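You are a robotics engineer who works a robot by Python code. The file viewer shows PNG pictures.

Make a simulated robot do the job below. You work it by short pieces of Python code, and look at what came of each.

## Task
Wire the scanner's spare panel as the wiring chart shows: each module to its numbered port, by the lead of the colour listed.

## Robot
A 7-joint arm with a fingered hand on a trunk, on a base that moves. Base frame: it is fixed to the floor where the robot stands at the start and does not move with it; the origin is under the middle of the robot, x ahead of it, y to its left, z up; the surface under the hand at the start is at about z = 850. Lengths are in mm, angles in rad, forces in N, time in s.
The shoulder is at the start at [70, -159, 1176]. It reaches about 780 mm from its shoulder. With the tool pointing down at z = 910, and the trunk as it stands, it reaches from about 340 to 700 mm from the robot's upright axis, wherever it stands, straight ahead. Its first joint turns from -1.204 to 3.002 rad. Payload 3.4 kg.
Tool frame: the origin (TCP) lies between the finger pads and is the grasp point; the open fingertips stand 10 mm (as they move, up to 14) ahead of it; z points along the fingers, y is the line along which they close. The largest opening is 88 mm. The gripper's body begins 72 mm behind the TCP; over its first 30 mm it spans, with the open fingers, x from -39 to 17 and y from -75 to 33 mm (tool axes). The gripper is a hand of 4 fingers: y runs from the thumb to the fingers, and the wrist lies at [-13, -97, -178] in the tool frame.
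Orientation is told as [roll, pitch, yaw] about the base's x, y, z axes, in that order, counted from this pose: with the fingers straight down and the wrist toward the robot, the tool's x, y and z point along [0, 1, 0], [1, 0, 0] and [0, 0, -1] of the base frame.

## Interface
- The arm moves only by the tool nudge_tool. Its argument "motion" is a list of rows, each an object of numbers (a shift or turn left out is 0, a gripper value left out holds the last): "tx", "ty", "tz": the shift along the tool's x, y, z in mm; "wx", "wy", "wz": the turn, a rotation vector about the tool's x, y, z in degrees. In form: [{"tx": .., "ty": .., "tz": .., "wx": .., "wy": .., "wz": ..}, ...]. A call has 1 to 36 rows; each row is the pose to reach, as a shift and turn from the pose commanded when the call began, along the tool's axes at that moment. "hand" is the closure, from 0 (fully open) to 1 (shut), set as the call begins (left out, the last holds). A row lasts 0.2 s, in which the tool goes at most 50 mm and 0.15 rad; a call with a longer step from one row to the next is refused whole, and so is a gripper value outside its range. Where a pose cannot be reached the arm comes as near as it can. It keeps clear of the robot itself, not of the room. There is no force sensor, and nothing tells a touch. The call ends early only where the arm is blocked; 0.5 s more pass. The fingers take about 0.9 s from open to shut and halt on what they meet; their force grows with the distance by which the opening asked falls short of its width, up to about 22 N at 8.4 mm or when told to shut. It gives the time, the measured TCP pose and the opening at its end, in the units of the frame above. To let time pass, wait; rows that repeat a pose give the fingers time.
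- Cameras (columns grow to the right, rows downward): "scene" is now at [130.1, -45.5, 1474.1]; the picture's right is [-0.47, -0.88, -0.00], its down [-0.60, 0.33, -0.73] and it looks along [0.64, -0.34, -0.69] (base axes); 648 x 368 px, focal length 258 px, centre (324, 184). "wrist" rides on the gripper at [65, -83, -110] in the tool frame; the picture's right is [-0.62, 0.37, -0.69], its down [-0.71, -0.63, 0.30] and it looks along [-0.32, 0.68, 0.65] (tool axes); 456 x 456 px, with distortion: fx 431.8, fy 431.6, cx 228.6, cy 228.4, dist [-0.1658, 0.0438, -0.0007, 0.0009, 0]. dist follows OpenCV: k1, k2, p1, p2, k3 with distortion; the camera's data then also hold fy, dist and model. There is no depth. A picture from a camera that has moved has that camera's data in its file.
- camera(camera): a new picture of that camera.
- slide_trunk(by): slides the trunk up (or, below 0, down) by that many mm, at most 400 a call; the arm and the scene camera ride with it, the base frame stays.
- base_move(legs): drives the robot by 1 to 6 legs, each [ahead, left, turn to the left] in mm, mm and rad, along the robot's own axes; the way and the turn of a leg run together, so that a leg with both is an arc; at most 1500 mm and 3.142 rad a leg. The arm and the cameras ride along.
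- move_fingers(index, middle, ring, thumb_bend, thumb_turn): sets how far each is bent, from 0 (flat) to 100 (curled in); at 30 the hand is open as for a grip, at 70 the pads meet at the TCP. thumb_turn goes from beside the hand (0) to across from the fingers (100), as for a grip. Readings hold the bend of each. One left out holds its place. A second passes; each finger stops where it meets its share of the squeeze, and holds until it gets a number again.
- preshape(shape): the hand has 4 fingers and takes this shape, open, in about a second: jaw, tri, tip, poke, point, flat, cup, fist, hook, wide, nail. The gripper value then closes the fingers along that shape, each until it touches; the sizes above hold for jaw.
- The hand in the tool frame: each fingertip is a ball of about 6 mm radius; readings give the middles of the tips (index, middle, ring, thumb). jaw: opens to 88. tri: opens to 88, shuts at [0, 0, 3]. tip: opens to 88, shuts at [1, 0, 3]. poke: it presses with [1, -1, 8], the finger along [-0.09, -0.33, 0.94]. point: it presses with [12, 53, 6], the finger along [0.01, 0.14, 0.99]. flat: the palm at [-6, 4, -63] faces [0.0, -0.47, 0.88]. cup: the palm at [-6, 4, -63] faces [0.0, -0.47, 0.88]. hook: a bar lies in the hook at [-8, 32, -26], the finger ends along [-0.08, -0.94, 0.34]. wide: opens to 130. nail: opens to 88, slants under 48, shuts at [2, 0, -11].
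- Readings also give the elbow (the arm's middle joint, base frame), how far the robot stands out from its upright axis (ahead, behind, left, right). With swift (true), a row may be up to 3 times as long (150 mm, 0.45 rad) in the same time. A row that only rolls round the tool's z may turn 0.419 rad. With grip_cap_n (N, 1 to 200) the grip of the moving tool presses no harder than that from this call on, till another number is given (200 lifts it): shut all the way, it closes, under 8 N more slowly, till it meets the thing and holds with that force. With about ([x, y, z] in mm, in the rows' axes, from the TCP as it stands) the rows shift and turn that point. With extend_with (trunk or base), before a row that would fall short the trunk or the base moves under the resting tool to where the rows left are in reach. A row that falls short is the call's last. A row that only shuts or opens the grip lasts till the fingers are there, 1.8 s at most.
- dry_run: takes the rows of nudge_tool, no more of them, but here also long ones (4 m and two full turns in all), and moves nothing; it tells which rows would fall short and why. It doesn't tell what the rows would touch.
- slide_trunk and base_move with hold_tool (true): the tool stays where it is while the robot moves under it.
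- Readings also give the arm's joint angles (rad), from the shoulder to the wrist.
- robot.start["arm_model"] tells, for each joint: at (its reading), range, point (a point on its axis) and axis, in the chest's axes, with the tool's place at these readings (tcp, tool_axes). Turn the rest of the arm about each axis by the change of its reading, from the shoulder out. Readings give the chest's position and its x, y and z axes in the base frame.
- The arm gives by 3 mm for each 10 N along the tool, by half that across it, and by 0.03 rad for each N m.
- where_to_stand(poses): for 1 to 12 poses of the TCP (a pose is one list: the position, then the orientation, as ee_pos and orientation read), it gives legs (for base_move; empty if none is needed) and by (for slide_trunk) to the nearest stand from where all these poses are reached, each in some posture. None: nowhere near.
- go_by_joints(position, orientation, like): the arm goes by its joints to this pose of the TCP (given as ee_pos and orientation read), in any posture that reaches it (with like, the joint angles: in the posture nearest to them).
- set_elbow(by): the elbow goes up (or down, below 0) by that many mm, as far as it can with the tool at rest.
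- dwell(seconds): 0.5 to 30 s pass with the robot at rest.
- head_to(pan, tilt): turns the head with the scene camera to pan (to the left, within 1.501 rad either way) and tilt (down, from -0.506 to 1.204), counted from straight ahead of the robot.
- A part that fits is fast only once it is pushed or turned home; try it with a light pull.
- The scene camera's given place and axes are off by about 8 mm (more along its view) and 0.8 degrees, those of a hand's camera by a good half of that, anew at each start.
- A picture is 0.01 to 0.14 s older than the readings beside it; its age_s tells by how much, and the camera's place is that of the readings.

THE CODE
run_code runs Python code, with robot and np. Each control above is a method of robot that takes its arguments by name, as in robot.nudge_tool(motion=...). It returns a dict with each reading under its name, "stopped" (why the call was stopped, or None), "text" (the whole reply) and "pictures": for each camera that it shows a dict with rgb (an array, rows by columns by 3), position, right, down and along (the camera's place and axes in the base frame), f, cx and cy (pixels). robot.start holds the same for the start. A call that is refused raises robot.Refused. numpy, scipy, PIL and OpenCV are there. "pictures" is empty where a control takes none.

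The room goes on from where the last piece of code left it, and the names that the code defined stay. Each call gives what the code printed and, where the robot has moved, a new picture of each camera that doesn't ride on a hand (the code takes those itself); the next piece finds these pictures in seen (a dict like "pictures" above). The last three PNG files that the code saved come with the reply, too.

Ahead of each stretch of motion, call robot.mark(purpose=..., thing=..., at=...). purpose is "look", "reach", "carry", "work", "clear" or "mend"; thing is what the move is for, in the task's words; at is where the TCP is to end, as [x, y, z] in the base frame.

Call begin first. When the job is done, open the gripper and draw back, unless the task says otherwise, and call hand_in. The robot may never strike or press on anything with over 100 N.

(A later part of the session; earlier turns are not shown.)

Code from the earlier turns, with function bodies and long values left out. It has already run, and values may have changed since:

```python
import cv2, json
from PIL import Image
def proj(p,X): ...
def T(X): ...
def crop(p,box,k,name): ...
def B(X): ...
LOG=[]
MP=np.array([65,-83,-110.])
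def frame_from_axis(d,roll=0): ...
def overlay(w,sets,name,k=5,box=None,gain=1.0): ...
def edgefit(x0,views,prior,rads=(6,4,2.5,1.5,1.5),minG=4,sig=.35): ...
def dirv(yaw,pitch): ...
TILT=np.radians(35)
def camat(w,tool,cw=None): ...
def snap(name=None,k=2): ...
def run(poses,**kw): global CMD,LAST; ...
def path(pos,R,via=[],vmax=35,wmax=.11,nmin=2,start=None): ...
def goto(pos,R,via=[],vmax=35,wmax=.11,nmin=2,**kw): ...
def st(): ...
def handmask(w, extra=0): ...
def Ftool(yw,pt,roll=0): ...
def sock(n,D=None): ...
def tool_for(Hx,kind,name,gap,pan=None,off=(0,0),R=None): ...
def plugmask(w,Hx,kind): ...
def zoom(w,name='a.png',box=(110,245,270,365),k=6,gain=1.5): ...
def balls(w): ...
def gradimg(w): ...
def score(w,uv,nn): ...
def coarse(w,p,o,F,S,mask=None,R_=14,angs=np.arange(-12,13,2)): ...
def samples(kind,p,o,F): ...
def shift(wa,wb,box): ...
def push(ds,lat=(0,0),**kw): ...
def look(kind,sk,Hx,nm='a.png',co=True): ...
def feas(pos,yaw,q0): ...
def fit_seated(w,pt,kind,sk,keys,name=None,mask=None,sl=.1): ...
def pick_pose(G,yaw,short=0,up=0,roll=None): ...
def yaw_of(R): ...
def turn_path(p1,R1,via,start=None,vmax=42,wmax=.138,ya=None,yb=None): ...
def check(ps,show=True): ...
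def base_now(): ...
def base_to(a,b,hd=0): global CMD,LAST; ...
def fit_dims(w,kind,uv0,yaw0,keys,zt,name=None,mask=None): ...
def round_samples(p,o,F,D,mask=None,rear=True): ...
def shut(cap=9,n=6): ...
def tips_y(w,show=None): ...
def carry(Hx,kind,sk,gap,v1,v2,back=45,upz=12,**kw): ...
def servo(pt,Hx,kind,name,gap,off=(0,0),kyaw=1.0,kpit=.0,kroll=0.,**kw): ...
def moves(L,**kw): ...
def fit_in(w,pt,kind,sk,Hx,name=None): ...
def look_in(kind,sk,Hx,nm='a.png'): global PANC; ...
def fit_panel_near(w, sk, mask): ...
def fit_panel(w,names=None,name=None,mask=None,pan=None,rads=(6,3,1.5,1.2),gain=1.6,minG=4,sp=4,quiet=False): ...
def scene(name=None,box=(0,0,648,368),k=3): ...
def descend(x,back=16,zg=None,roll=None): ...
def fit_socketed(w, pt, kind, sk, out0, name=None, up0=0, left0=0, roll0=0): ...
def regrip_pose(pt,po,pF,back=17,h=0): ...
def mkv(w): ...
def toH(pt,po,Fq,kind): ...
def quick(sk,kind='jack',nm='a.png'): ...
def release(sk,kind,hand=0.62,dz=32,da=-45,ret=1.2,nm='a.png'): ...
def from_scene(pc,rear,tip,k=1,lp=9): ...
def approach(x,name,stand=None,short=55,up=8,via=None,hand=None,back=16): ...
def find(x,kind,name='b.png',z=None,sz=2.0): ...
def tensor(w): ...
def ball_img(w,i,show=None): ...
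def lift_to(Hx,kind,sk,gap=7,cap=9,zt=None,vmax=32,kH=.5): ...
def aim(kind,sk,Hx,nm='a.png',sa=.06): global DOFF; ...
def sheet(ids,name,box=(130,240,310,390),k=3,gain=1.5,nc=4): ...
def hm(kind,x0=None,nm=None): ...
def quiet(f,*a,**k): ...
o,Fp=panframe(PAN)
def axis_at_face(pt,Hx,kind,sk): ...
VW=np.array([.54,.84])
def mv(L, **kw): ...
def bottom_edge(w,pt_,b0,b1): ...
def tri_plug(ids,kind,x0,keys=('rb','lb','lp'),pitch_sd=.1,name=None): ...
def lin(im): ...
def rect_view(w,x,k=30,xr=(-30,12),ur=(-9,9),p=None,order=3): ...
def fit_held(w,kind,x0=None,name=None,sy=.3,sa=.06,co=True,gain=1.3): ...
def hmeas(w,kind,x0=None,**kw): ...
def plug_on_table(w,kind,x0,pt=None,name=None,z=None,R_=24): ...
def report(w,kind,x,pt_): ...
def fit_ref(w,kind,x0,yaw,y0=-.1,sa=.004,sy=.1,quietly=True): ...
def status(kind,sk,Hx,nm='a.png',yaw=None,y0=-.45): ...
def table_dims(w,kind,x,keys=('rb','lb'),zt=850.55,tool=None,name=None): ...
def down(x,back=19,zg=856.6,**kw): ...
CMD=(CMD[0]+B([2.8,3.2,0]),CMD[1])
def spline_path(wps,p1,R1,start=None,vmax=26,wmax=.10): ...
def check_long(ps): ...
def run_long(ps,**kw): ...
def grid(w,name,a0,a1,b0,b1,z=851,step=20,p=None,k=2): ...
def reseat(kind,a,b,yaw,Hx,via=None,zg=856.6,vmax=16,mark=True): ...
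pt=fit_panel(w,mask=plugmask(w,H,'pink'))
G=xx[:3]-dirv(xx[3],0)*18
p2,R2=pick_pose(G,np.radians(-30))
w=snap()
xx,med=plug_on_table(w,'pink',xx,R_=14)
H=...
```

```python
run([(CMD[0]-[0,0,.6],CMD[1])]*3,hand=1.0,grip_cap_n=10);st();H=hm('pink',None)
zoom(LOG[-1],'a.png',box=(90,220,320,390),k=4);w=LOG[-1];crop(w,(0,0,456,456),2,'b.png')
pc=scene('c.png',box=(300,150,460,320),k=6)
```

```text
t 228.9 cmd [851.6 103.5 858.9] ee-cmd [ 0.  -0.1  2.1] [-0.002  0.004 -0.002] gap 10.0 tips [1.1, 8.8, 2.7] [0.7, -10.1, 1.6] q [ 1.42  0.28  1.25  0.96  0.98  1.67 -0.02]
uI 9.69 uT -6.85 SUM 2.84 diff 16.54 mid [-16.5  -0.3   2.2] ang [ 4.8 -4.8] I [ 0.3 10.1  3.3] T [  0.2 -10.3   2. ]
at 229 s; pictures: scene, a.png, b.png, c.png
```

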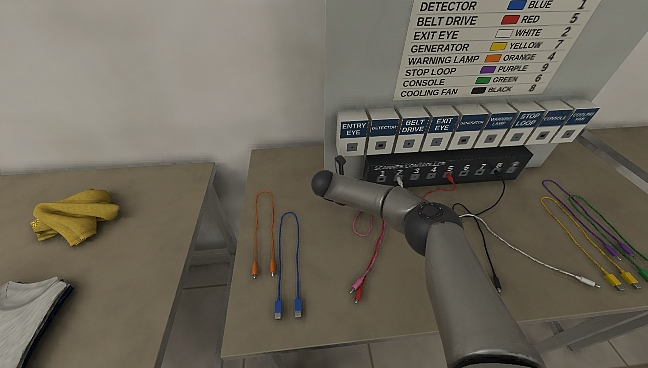

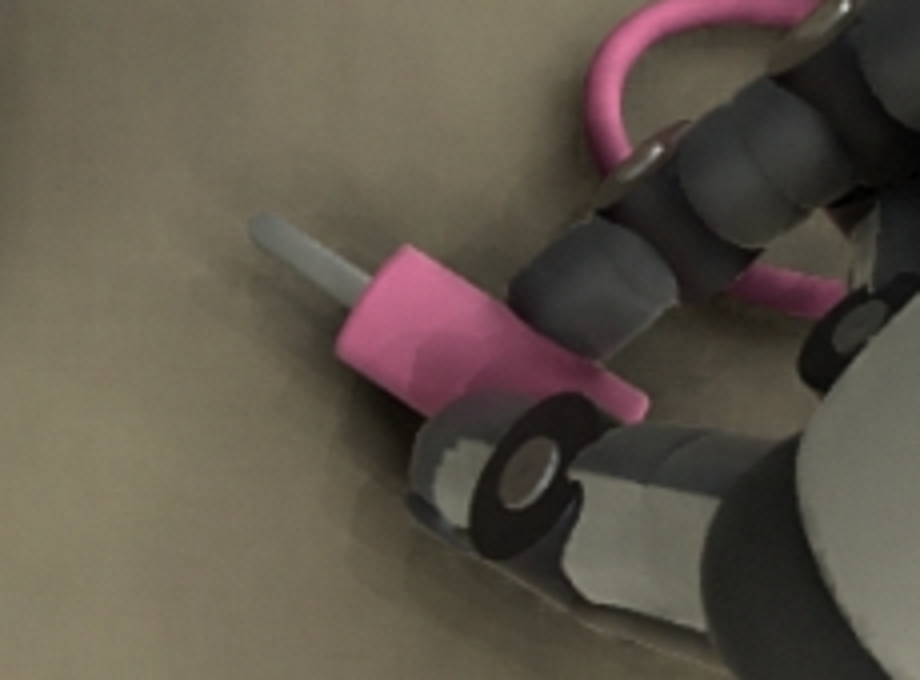

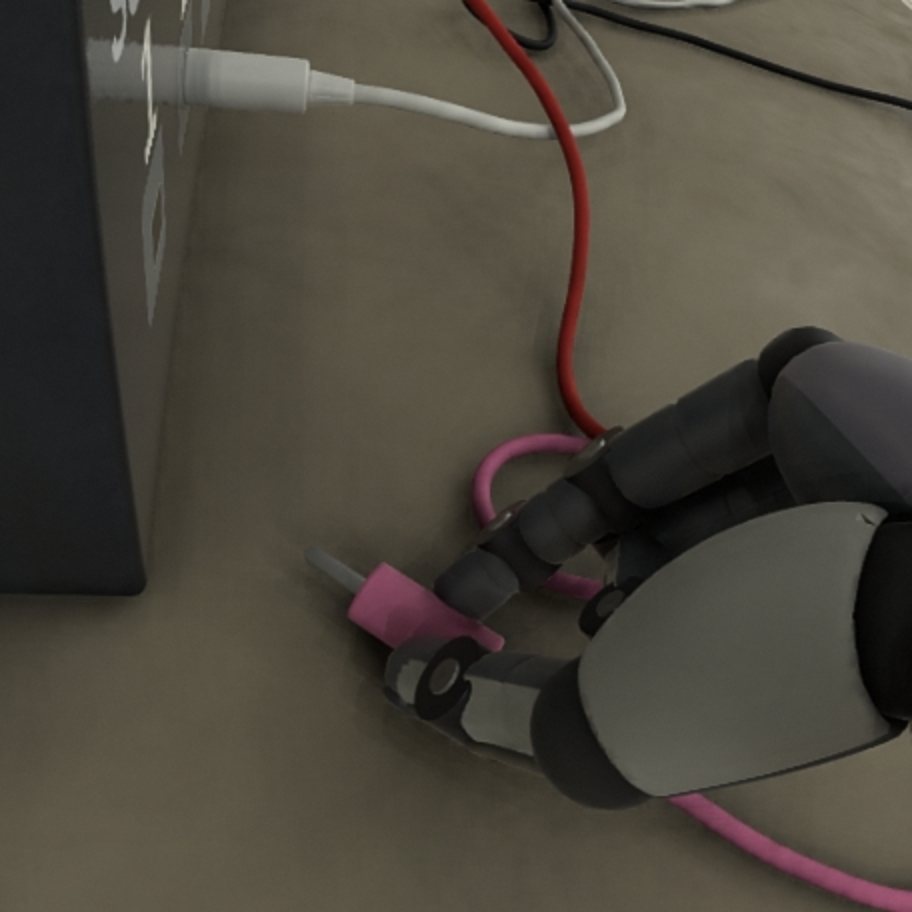

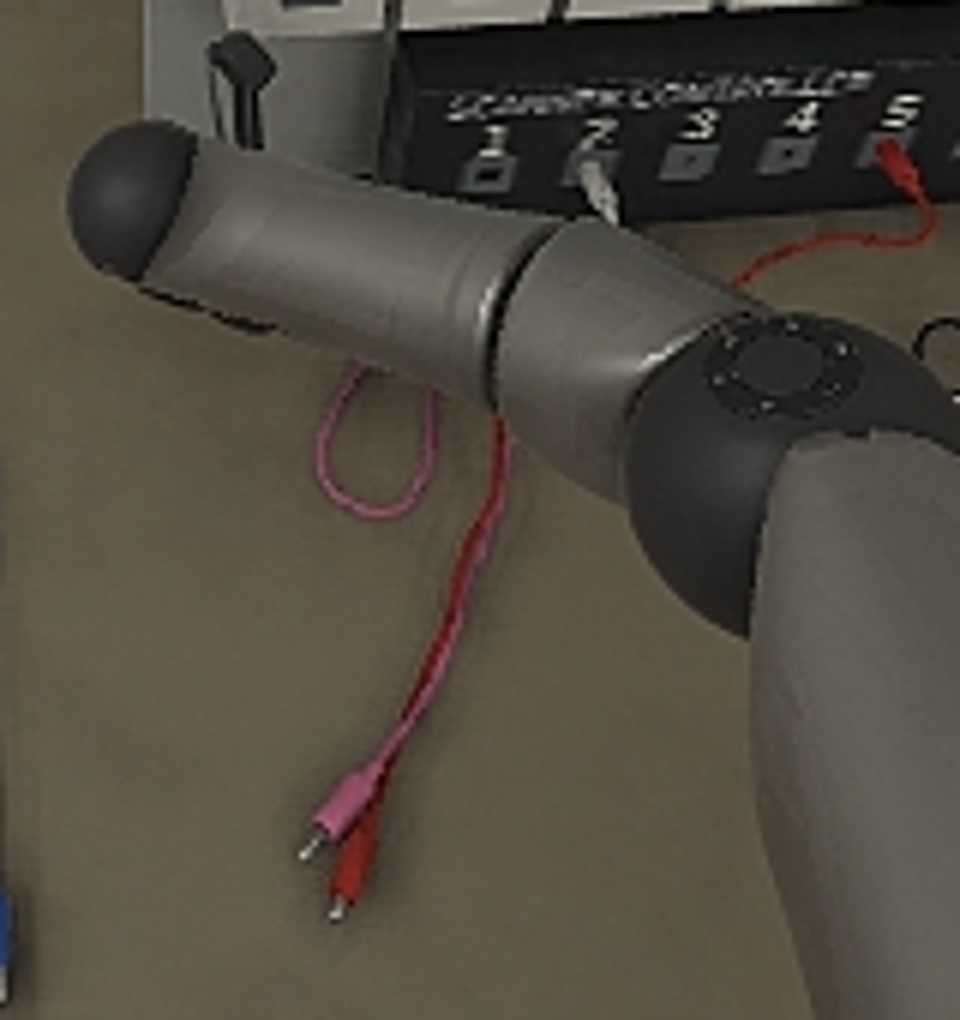

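```python
run([(CMD[0]-[0,0,.5],CMD[1])]*4,grip_cap_n=2.5);st();H=hm('pink',H)
```

```text
t 230.3 cmd [851.6 103.5 858.4] ee-cmd [-0.1  0.2  2.2] [-0.002  0.004 -0.002] gap 11.3 tips [1.3, 10.0, 2.9] [1.2, -10.6, 2.1] q [ 1.42  0.28  1.25  0.96  0.98  1.67 -0.02]
uI 10.23 uT -7.88 SUM 2.34 diff 18.11 mid [-16.5  -0.4   1.6] ang [ 5.6 -4.1] I [ 0.3 11.1  3.3] T [  0.1 -11.2   1.9]
at 230 s; pictures: scene
```

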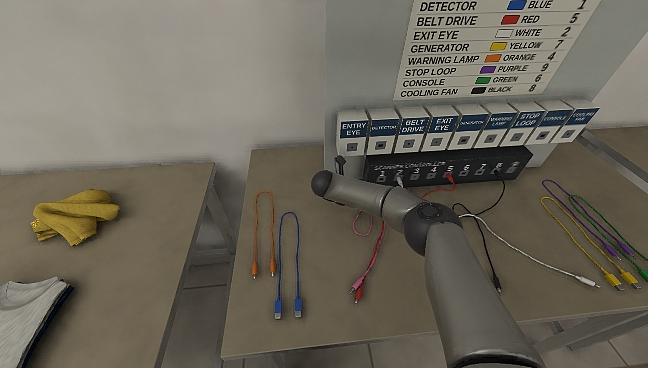

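```python
c0=CMD[0].copy();robot.mark(purpose='carry',thing='pink plug to port 3',at=tool_for(H,'pink','p3',7)[0].tolist())
run([(c0+[0,0,z],CMD[1]) for z in (1,1.5,2,3.5,7)],grip_cap_n=7);st();H=hm('pink',H,'a.png')
```

```text
t 231.8 cmd [851.6 103.5 865.4] ee-cmd [0.6 0.4 0.5] [-0.002  0.004 -0.002] gap 8.8 tips [1.2, 9.4, 2.8] [-0.7, -8.7, 1.4] q [ 1.43  0.28  1.25  0.98  0.98  1.68 -0.02]
uI 9.73 uT -7.09 SUM 2.64 diff 16.82 mid [-16.2  -0.3   2. ] ang [-0.1 -3.5] I [ 0.5 10.   3.5] T [ -0.6 -10.7   1.4]
at 232 s; pictures: scene, a.png
```

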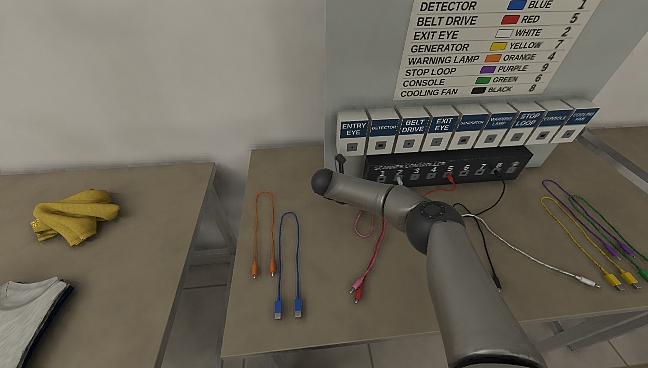

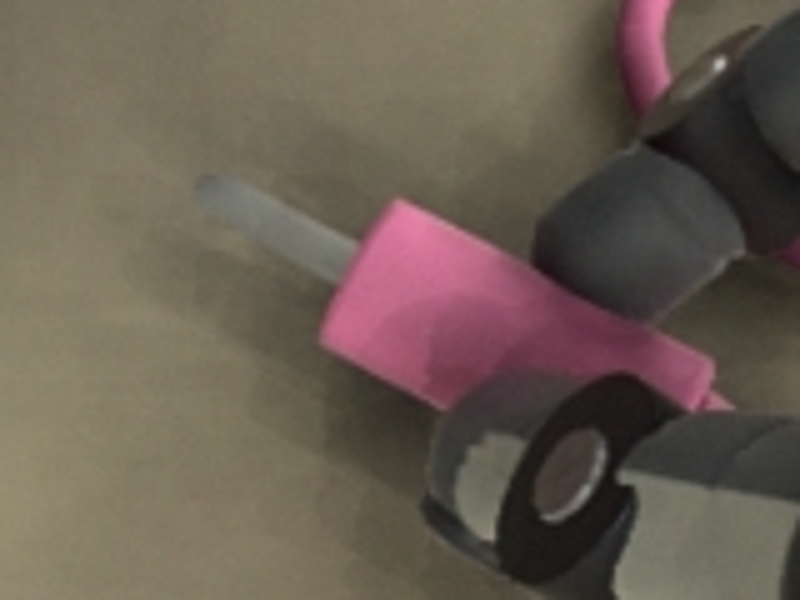

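```python
Hm=H.copy();Hm[4]=TILT-.03
p1,R1=tool_for(Hm,'pink','p3',7);e_=T(p1)
ps=spline_path([(842,85,892,-20),(832,40,915,-6),(832,-20,917,None),(e_[0]-14,e_[1]+4,e_[2]+3,None)],p1,R1,vmax=14,wmax=.06)
if check_long(ps):
    run_long(ps);st();H,pt=status('pink','p3',H)
```

```text
18 rows; every row is in reach
t 235.8 cmd [866.9 -60.3 904.7] ee-cmd [-0.8 -0.1  1.5] [-0.001  0.001  0.001] gap 6.7 tips [1.2, 9.4, 2.8] [-0.1, -8.8, 2.8] q [ 1.63  0.86  1.11  1.36  0.79  1.19 -0.54]
t 235.8 depth -6.9 view -3.24 perp 2.11 ang [-5.1 -0.8] | SUM 4.71 diff 15.78 back 16.3 | lag [-0.4  0.1  1.2] mid vs axis [-1.1  2.7] I [ 0.6 10.3  3.6] T [ 0.3 -9.1  2.1]
at 236 s; pictures: scene, a.png
```

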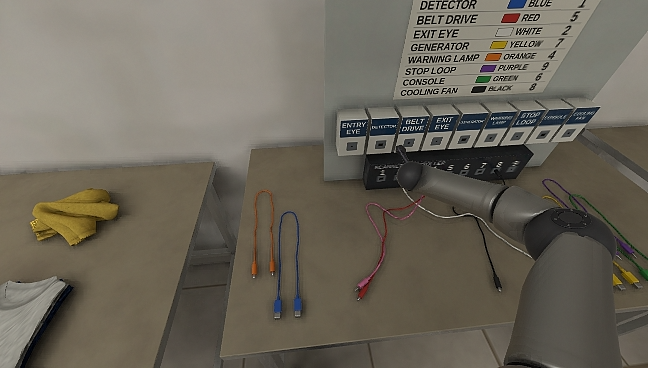

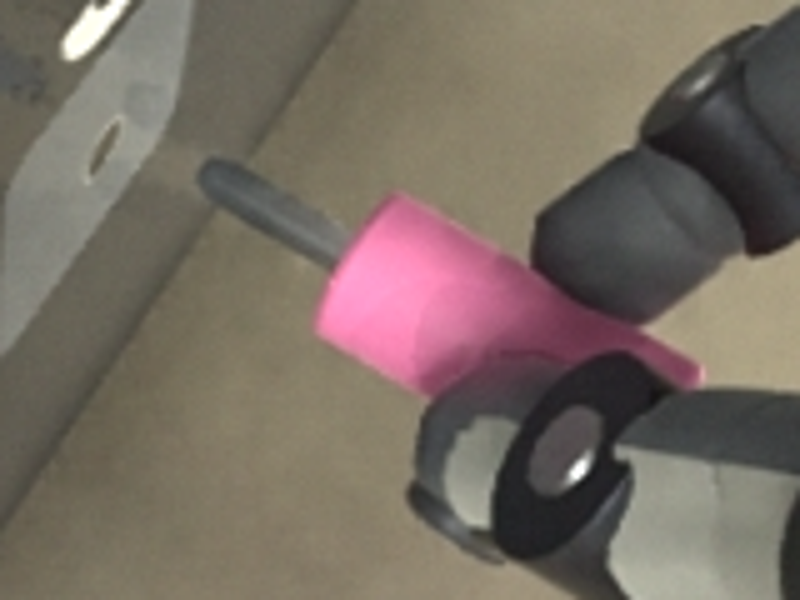

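```python
def sgrid(name,box,k,a0=520,a1=900,b0=-700,b1=450,step=50,z=852,gain=1.4):
    pc=scene();im=np.array(Image.fromarray(np.clip(pc['rgb']*gain,0,255).astype(np.uint8)).crop(box).resize(((box[2]-box[0])*k,(box[3]-box[1])*k),Image.BICUBIC))
    for a in range(a0,a1+1,step):
        for b in range(b0,b1+1,step):
            u,v=(proj(pc,B([a,b,z]))[0]-box[:2]+.5)*k-.5
            if 0<u<im.shape[1] and 0<v<im.shape[0]:
                cv2.circle(im,(int(u),int(v)),2,(0,255,255),-1)
                if a%100==0 and b%100==0:cv2.putText(im,'%d,%d'%(a,b),(int(u)+3,int(v)),0,.45,(0,255,255),1)
    Image.fromarray(im).save(name);return pc
pc=sgrid('b.png',(340,150,520,310),6,a0=500);grid(LOG[-1],'a.png',700,900,-200,60)
```

```text
at 236 s; pictures: b.png, a.png
```

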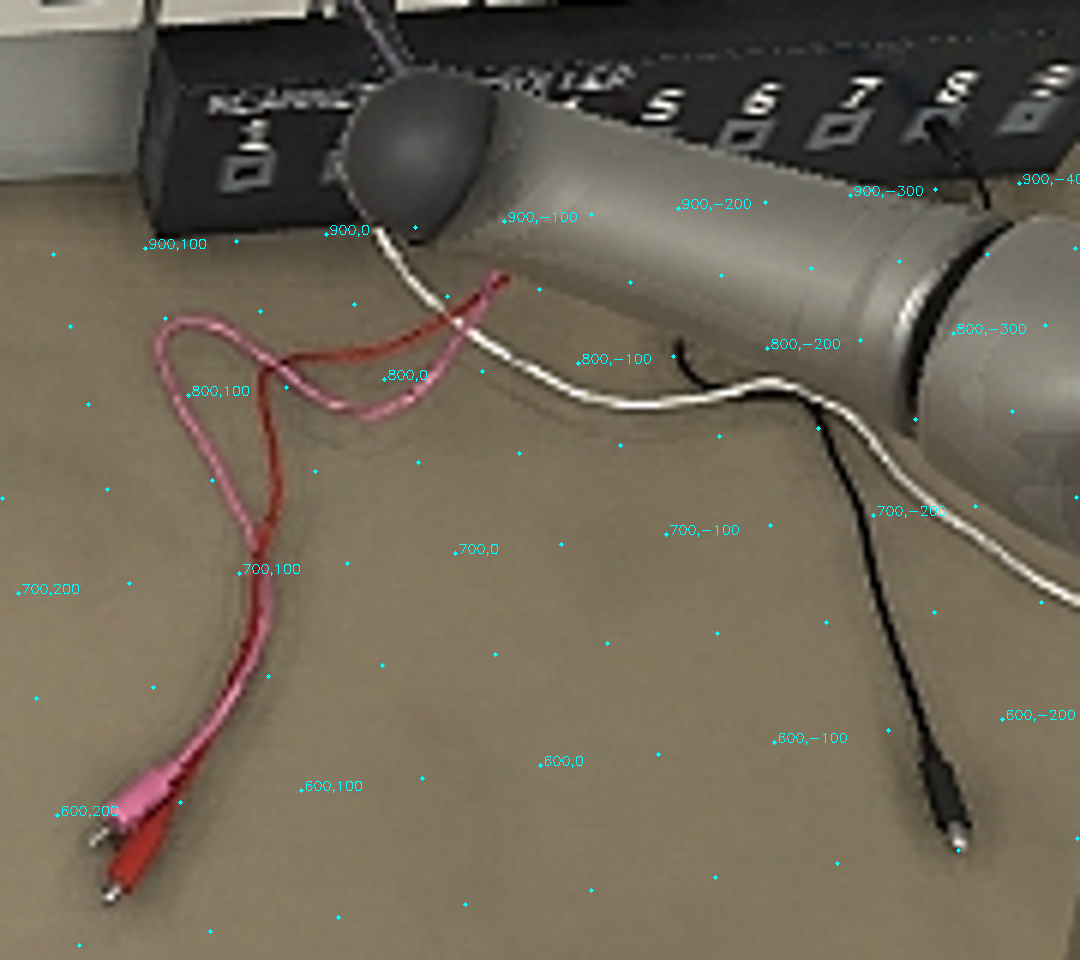

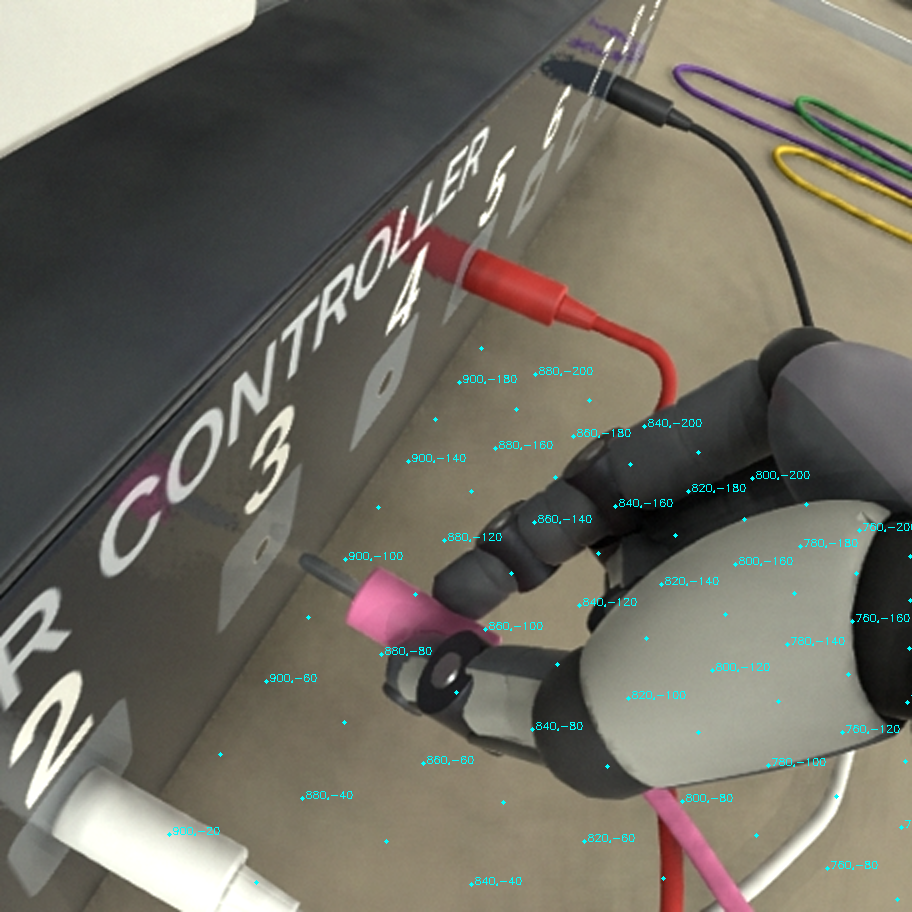

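```python
robot.mark(purpose='work',thing='pink plug into port 3',at=tool_for(H,'pink','p3',-14.2)[0].tolist())
servo(pt,H,'pink','p3',1.5,off=tuple(-.9*VW),kyaw=.8,vmax=2.5,wmax=.03,nmin=3);H,pt=status('pink','p3',H)
```

```text
t 237.3 depth -1.5 view -1.21 perp -0.04 ang [-2.  -2.2] | SUM 4.89 diff 15.79 back 16.5 | lag [-0.5  0.4  1.8] mid vs axis [0.1 4.2] I [ 0.6 10.3  3.6] T [ 0.3 -9.1  2.1]
at 237 s; pictures: scene, a.png
```

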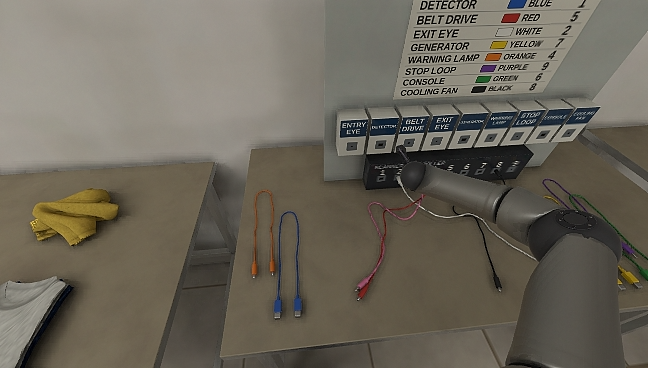

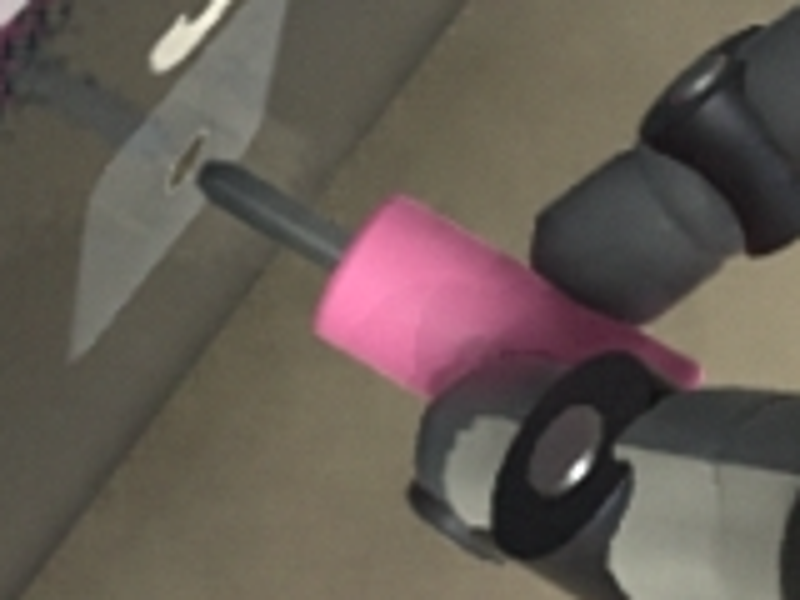

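```python
mv([(1.2,.35,0),(2.3,.35,0),(3.3,.35,0)]);H,pt=status('pink','p3',H)
```

```text
t 238.1 depth 0.8 view -0.35 perp -0.10 ang [-1.6 -1.6] | SUM 4.65 diff 16.02 back 16.5 | lag [-1.4  0.4  1.6] mid vs axis [0.4 4.2] I [ 0.6 10.3  3.6] T [ 0.2 -9.4  2. ]
at 238 s; pictures: scene, a.png
```

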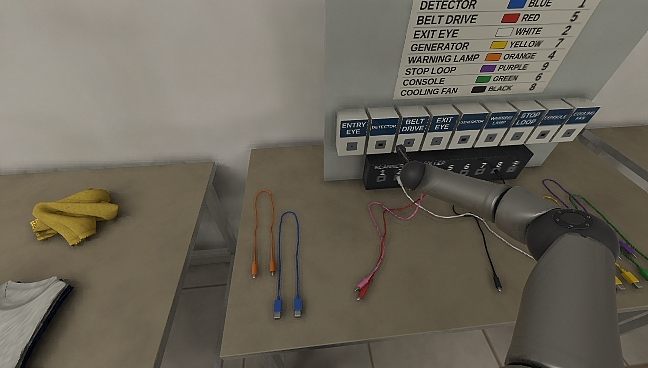

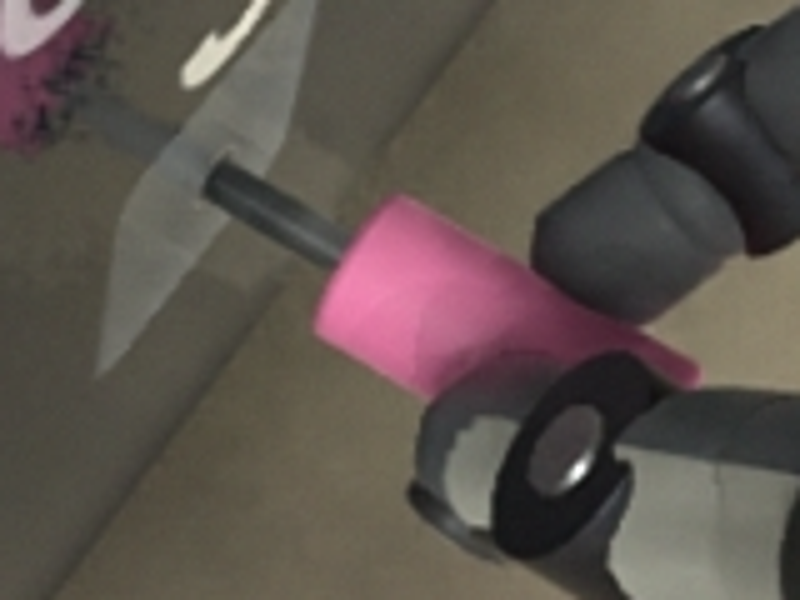

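```python
moves([(1.2,0,-.1),(2.4,0,-.3)]);H,pt=status('pink','p3',H)
```

```text
t 239.1 depth 2.9 view -0.27 perp 0.03 ang [-1.1 -0.7] | SUM 4.57 diff 16.04 back 16.1 | lag [-1.4  0.   1.6] mid vs axis [0.  3.9] I [ 0.6 10.3  3.6] T [ 0.1 -9.4  1.9]
at 239 s; pictures: scene, a.png
```

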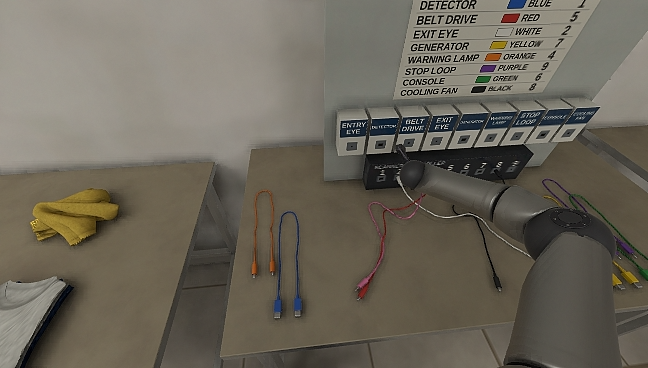

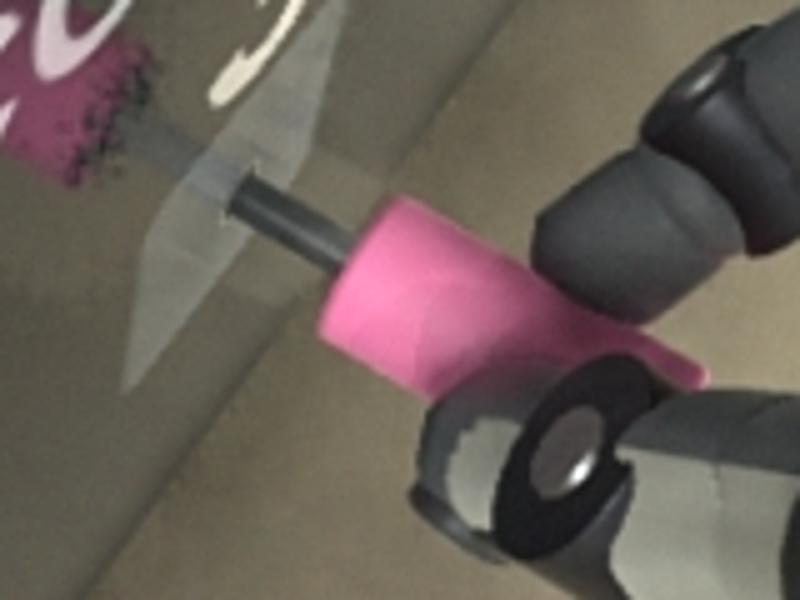

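```python
moves([(1.3,.1,-.5),(2.7,.2,-1.1)]);H,pt=status('pink','p3',H)
```

```text
t 240.0 depth 4.0 view -0.60 perp -0.08 ang [-2.1 -0.3] | SUM 4.72 diff 15.82 back 15.6 | lag [-2.4  0.2  2.2] mid vs axis [0.3 3.4] I [ 0.6 10.3  3.6] T [-0.1 -9.3  1.8]
at 240 s; pictures: scene, a.png
```

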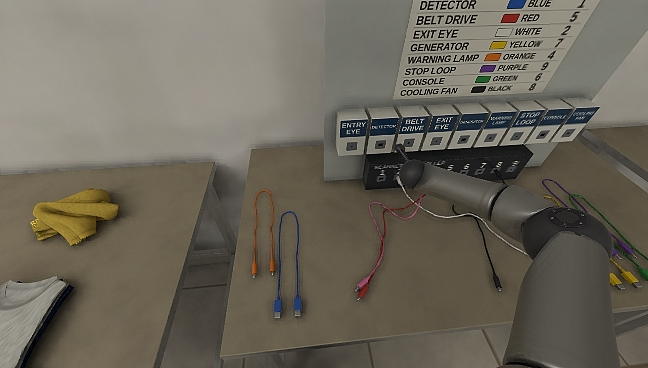

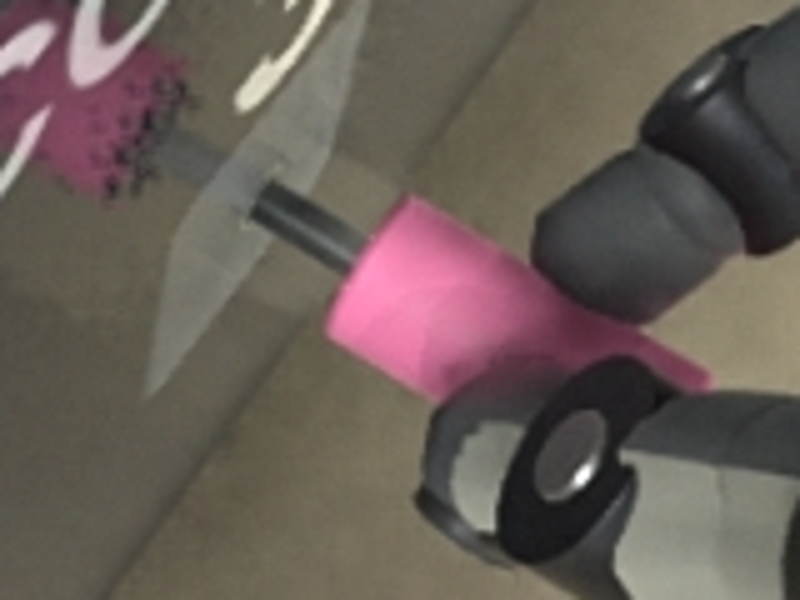

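```python
moves([(1.0,.1,-.4),(2.0,.2,-.8)]);H,pt=status('pink','p3',H)
```

```text
t 240.9 depth 6.7 view -2.26 perp -0.17 ang [-3.1 -1.8] | SUM 4.75 diff 15.81 back 15.7 | lag [-1.6 -0.5  2.2] mid vs axis [-0.2  2.6] I [ 0.6 10.3  3.6] T [-0.1 -9.3  1.8]
at 241 s; pictures: scene, a.png
```

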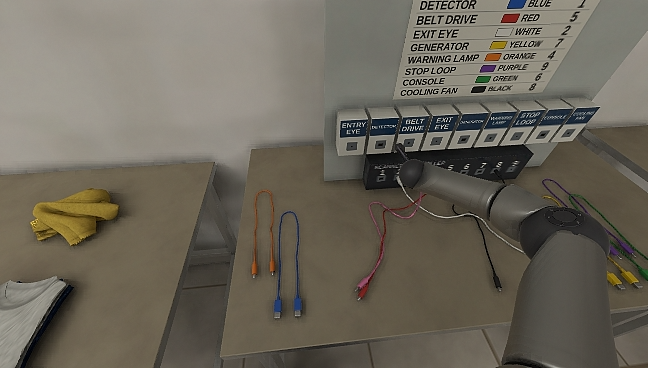

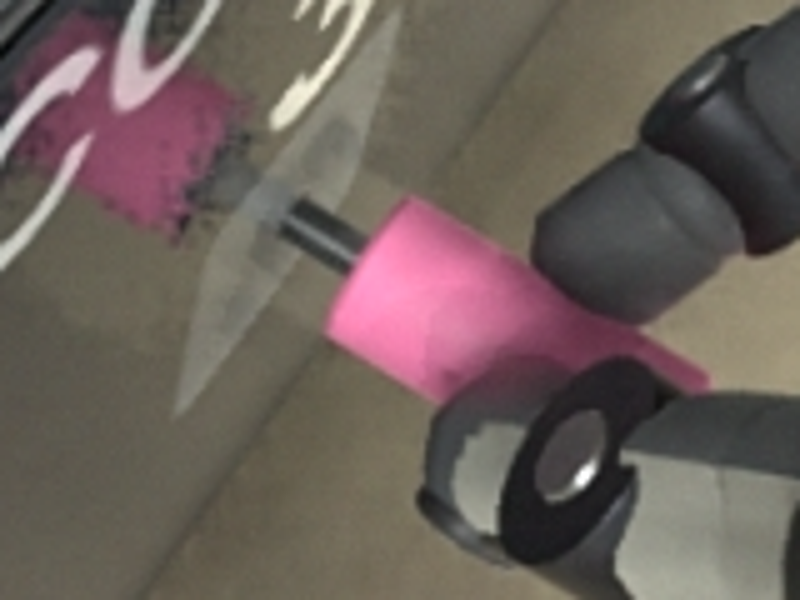

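```python
robot.mark(purpose='work',thing='pink plug in port 3: deeper grip to press it home',at=(CMD[0]+Fp@[-3.5,0,-4.2]).tolist())
moves([(-1,0,-1),(-3.5,-.3,-4.2)],hand=0.80);st()
w=snap();pt=fit_panel(w,mask=handmask(w,5),rads=(4,3,1.5,1.2));xs,(po,pF)=fit_socketed(w,pt,'pink','p3',7.5,'a.png',up0=.06)
print('need',(Fp.T@regrip_pose(pt,po,pF,18,0)).round(1))
```

```text
t 242.0 cmd [879.  -59.2 899.5] ee-cmd [-1.3  0.3  2. ] [ 0.002 -0.005  0.001] gap 16.7 tips [1.1, 15.5, 2.6] [0.3, -15.2, 1.8] q [ 1.62  0.84  1.1   1.31  0.79  1.1  -0.58]
panel p2 p9 tool corr [0.37 1.01 0.78] [ 0.001 -0.002 -0.002] sd [0.04 0.05 0.16] n,med (308, 0.1)
socketed out 7.8 axis left,up [-5.2 -2.2] sd [0.8 1.1] off [ 0.09 -0.05] 47 0.18
need [-0.7  0.1  3.4]
at 242 s; pictures: scene, a.png
```

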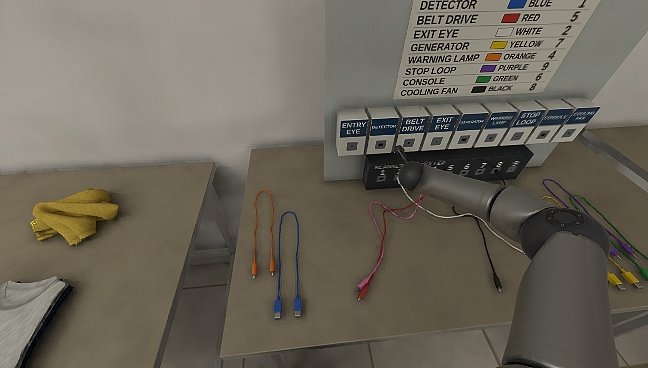

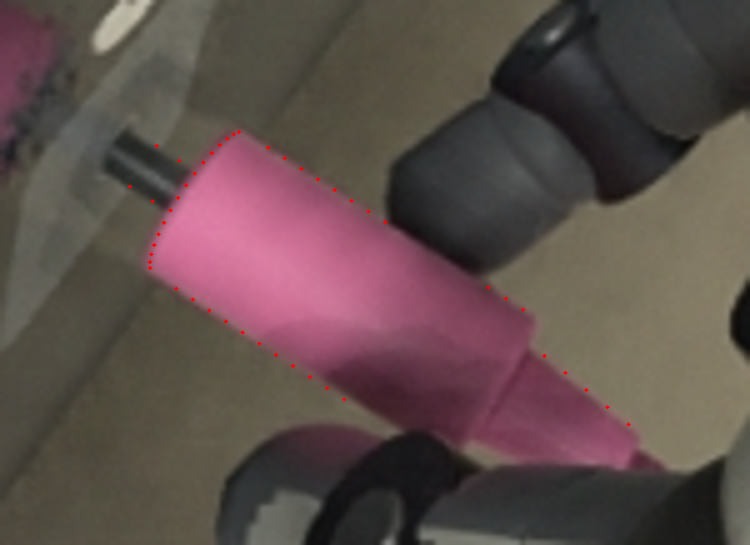

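```python
def refit_socket(w,pt,kind,sk,out0,starts,name=None):
    p=camat(w,pt);hole=o+Fp@sock(sk);mk=handmask(w,-.5);res=[]
    def pose(x):
        Fq=Fp@frame_from_axis(dirv(x[1],x[2]),x[5] if len(x)>5 else 0);return hole+Fp@[0,x[3],x[4]]-Fq[:,0]*x[0],Fq
    def fn(x):
        oo,Fq=pose(x);return p,oo,Fq,[(a_,b_,c_ and a_[0]<max(x[0]-1,1e-6),d_) for a_,b_,c_,d_ in samples(kind,p,oo,Fq)]
    for l,u in starts:
        x,sd,info=edgefit(np.r_[out0,np.radians([l,u]),0,0],[(w,fn,mk)],lambda x:np.r_[x[3:5]/.25,x[1:3]/.2],rads=(2,1.5,1.5))
        print((l,u),'out %.2f'%x[0],np.degrees(x[1:3]).round(1),x[3:].round(2),info[0]['n'],round(info[0]['med'],3))
    return x,pose(x)
refit_socket(w,pt,'pink','p3',7.8,[(-5,-2),(-2,3),(0,6)])
x=toH(pt,po,pF,'pink');im=rect_view(w,x,k=24,xr=(-38,10));Image.fromarray(np.clip(im*1.6,0,255).astype(np.uint8)).save('a.png')
```

```text
(-5, -2) out 7.78 [-4.9 -2.1] [ 0.12 -0.09] 47 0.177
(-2, 3) out 7.79 [-5.1 -2. ] [ 0.09 -0.06] 46 0.196
(0, 6) out 7.78 [-5.  -1.9] [ 0.09 -0.06] 46 0.168
at 242 s; pictures: a.png
```

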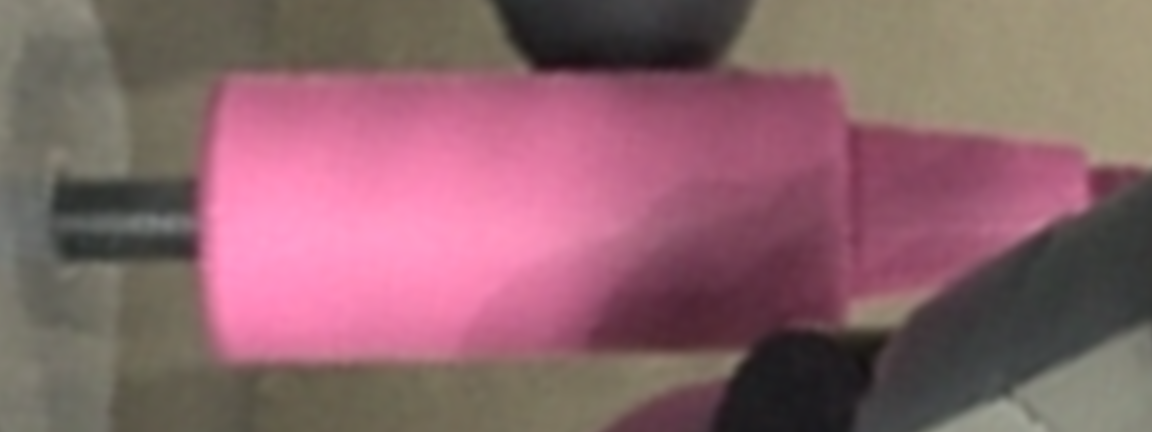

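```python
p=camat(w,pt);c=Fp.T@(p['position']-o)-sock('p3');print(c.round(1))
ims=[]
for l,u in ((-5,-2),(-2,2.6)):
    Fq=Fp@frame_from_axis(dirv(*np.radians([l,u])));oo=o+Fp@sock('p3')-Fq[:,0]*7.78
    cc=Fq.T@(p['position']-oo);print('beta front',np.degrees(np.arctan2(-cc[0],np.hypot(cc[1],cc[2]))).round(1),'rear',np.degrees(np.arctan2(-cc[0]-25.7,np.hypot(cc[1],cc[2]))).round(1))
    ph=np.arctan2(cc[2],cc[1]);aa=ph+np.linspace(-1.53,1.53,21);P=[]
    for xx_,r_ in ((0,5.98),(-25.7,5.98),(-36.7,2.8)):P+=[oo+Fq@[xx_,r_*np.cos(a),r_*np.sin(a)] for a in aa]
    overlay(w,[(proj(p,np.array(P)),(0,255,0))],'a.png',7,box=[160,270,285,355],gain=1.5);ims.append(np.array(Image.open('a.png')))
Image.fromarray(np.vstack(ims)).save('a.png')
```

```text
[-32.9  85.9 128.5]
beta front 13.7 rear 4.3
beta front 8.2 rear -1.3
at 242 s; pictures: a.png
```

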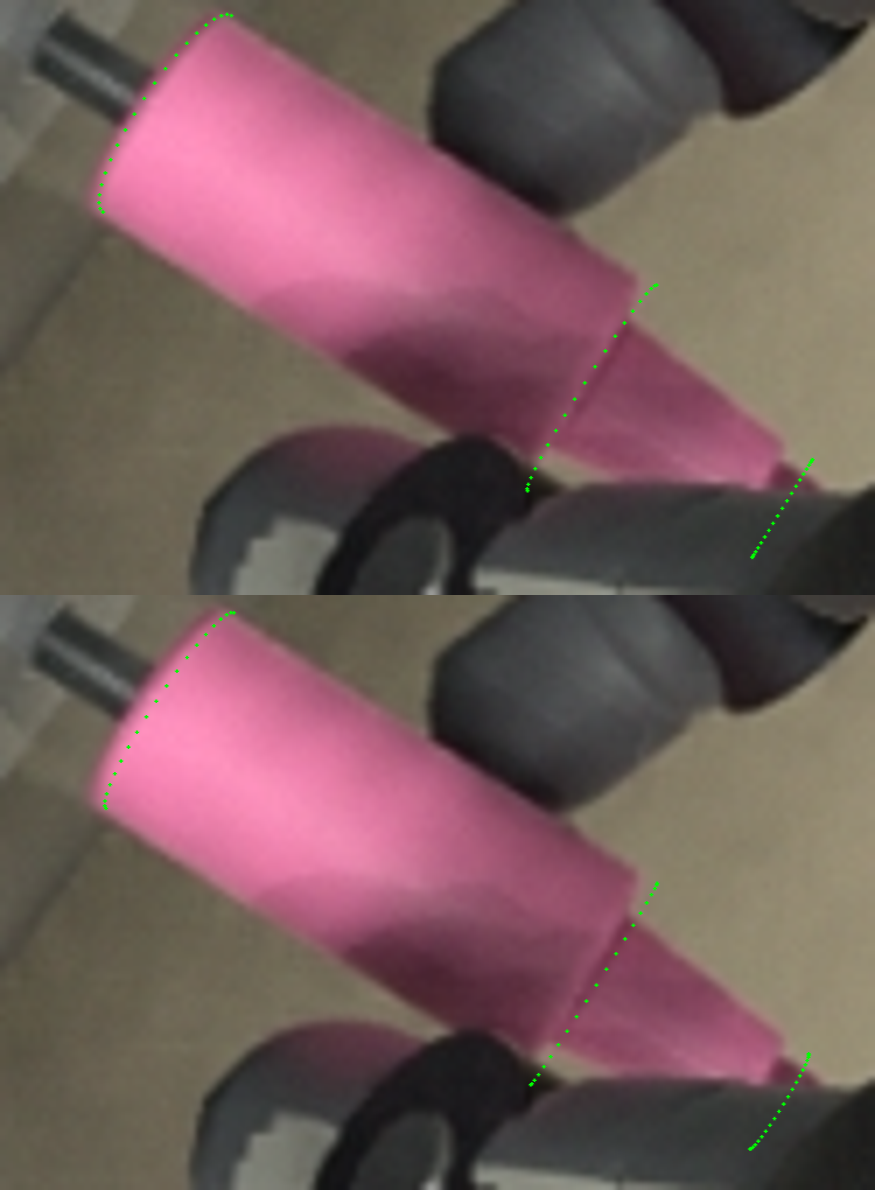

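```python
moves([(-.5,-1.4,2.2)]);run([CMD]*5,hand=1.0,grip_cap_n=200);BK=18;H=np.r_[np.array([.5,-1,3])+Ftool(0,TILT)[:,0]*18,.03,TILT];H,pt=status('pink','p3',H)
```

```text
t 244.6 depth 7.1 view -2.56 perp -0.11 ang [-2.3  2.1] | SUM 4.48 diff 15.22 back 18.5 | lag [-0.4  0.5  2.2] mid vs axis [-0.5  0.6] I [0.8 9.7 3.7] T [-0.1 -9.3  1.8]
at 245 s; pictures: scene, a.png
```

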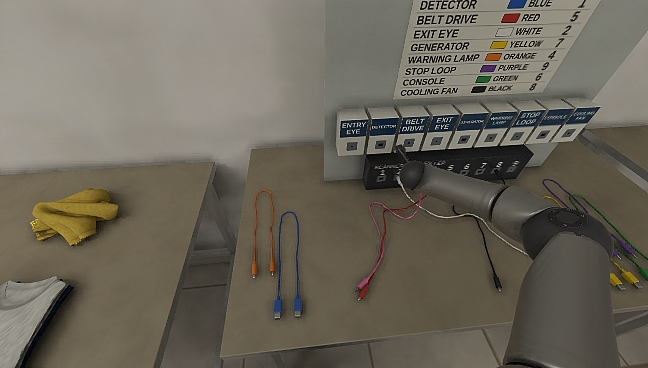

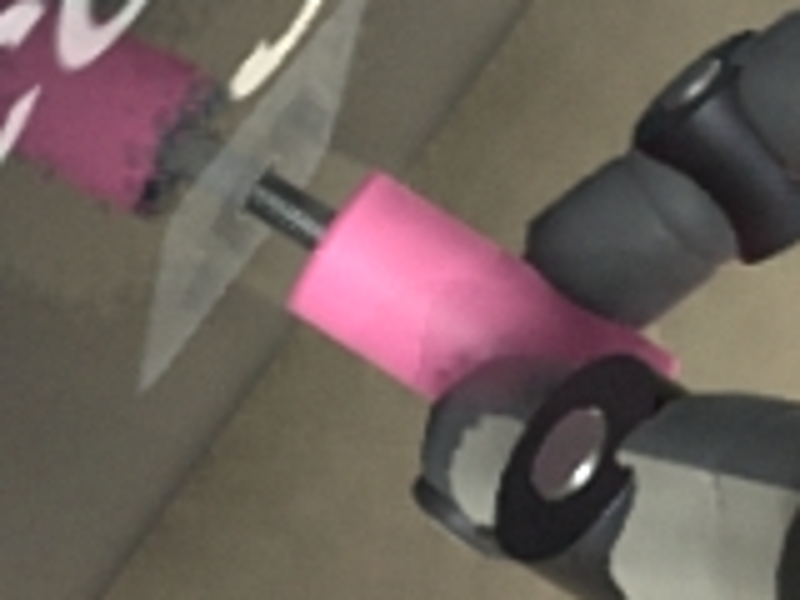

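```python
moves([(0,0,-1.5),(0,0,-3.2)],hand=0.84);run([CMD]*5,hand=1.0);H,pt=status('pink','p3',H)
```

```text
t 247.4 depth 7.1 view -1.76 perp 0.28 ang [-0.5 -2. ] | SUM -3.14 diff 14.69 back 19.2 | lag [-1.2 -0.5  1. ] mid vs axis [-1.3 -3.8] I [0.9 9.2 3.8] T [-0.1 -9.3  1.8]
at 247 s; pictures: scene, a.png
```

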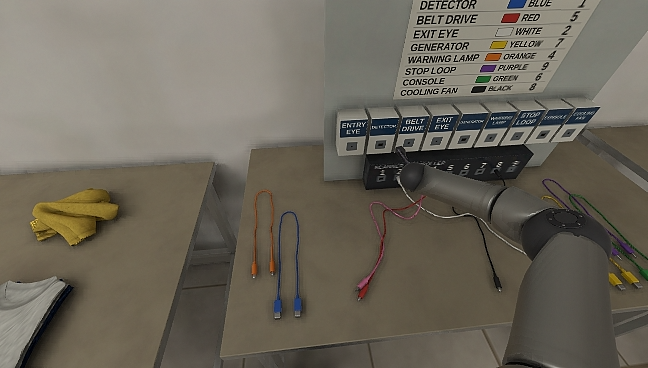

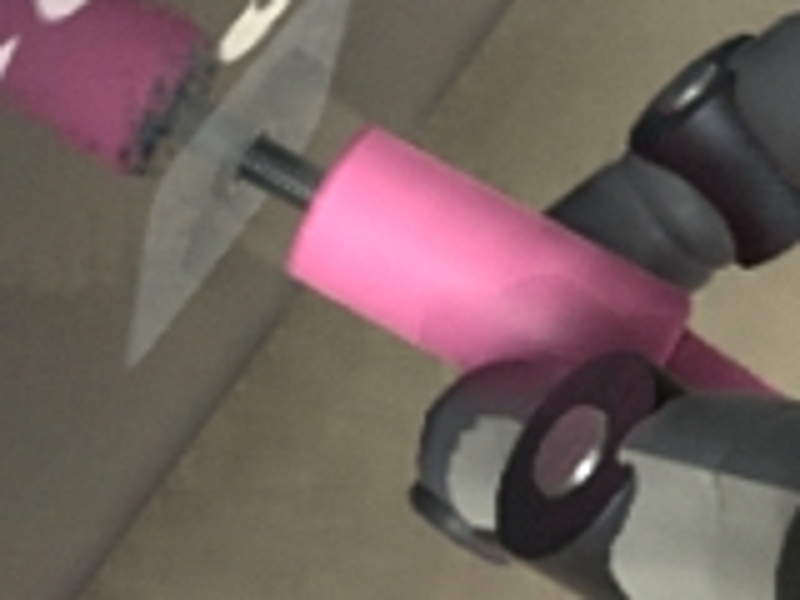

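```python
robot.mark(purpose='work',thing='pink plug home in port 3',at=(CMD[0]+Fp@[11,3,.5]).tolist())
moves([(2,.8,.5),(4.5,1.4,.7),(7,2.1,.7),(9,2.7,.7)]);H,pt=status('pink','p3',H)
```

```text
t 248.8 depth 9.4 view -0.86 perp 0.44 ang [ 0.2 -0.9] | SUM -2.97 diff 14.96 back 17.9 | lag [-5.7 -2.9  1.1] mid vs axis [-1.  -2.9] I [0.7 9.3 3.6] T [-1.1 -9.5  1.1]
at 249 s; pictures: scene, a.png
```

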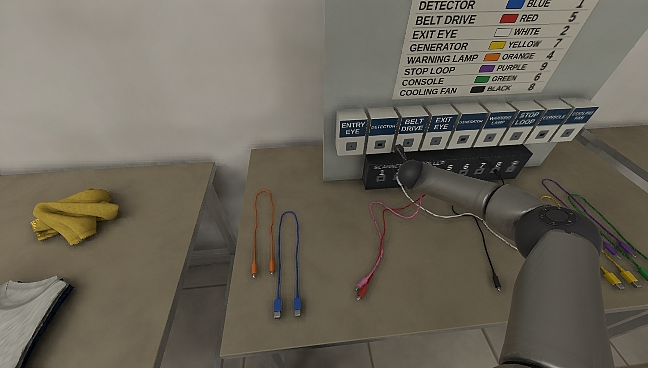

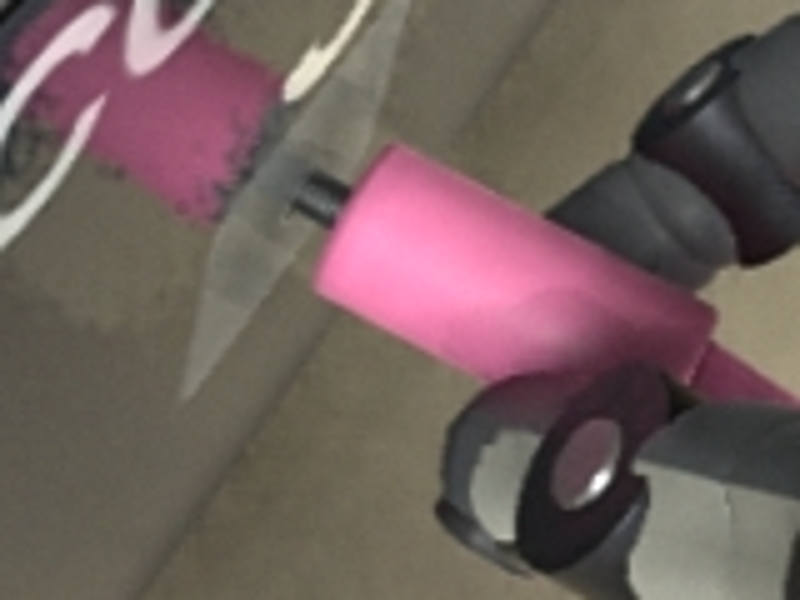

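```python
moves([(1.5,1.1,-.5),(3,1.8,-.7)]);H,pt=status('pink','p3',H)
```

```text
t 249.6 depth 13.8 view -1.04 perp -0.39 ang [-0.8  0.8] | SUM -3.75 diff 14.33 back 17.9 | lag [-4.6 -2.8  0.3] mid vs axis [ 0.1 -4.5] I [0.8 9.8 3.7] T [-0.7 -8.5  1.4]
at 250 s; pictures: scene, a.png
```

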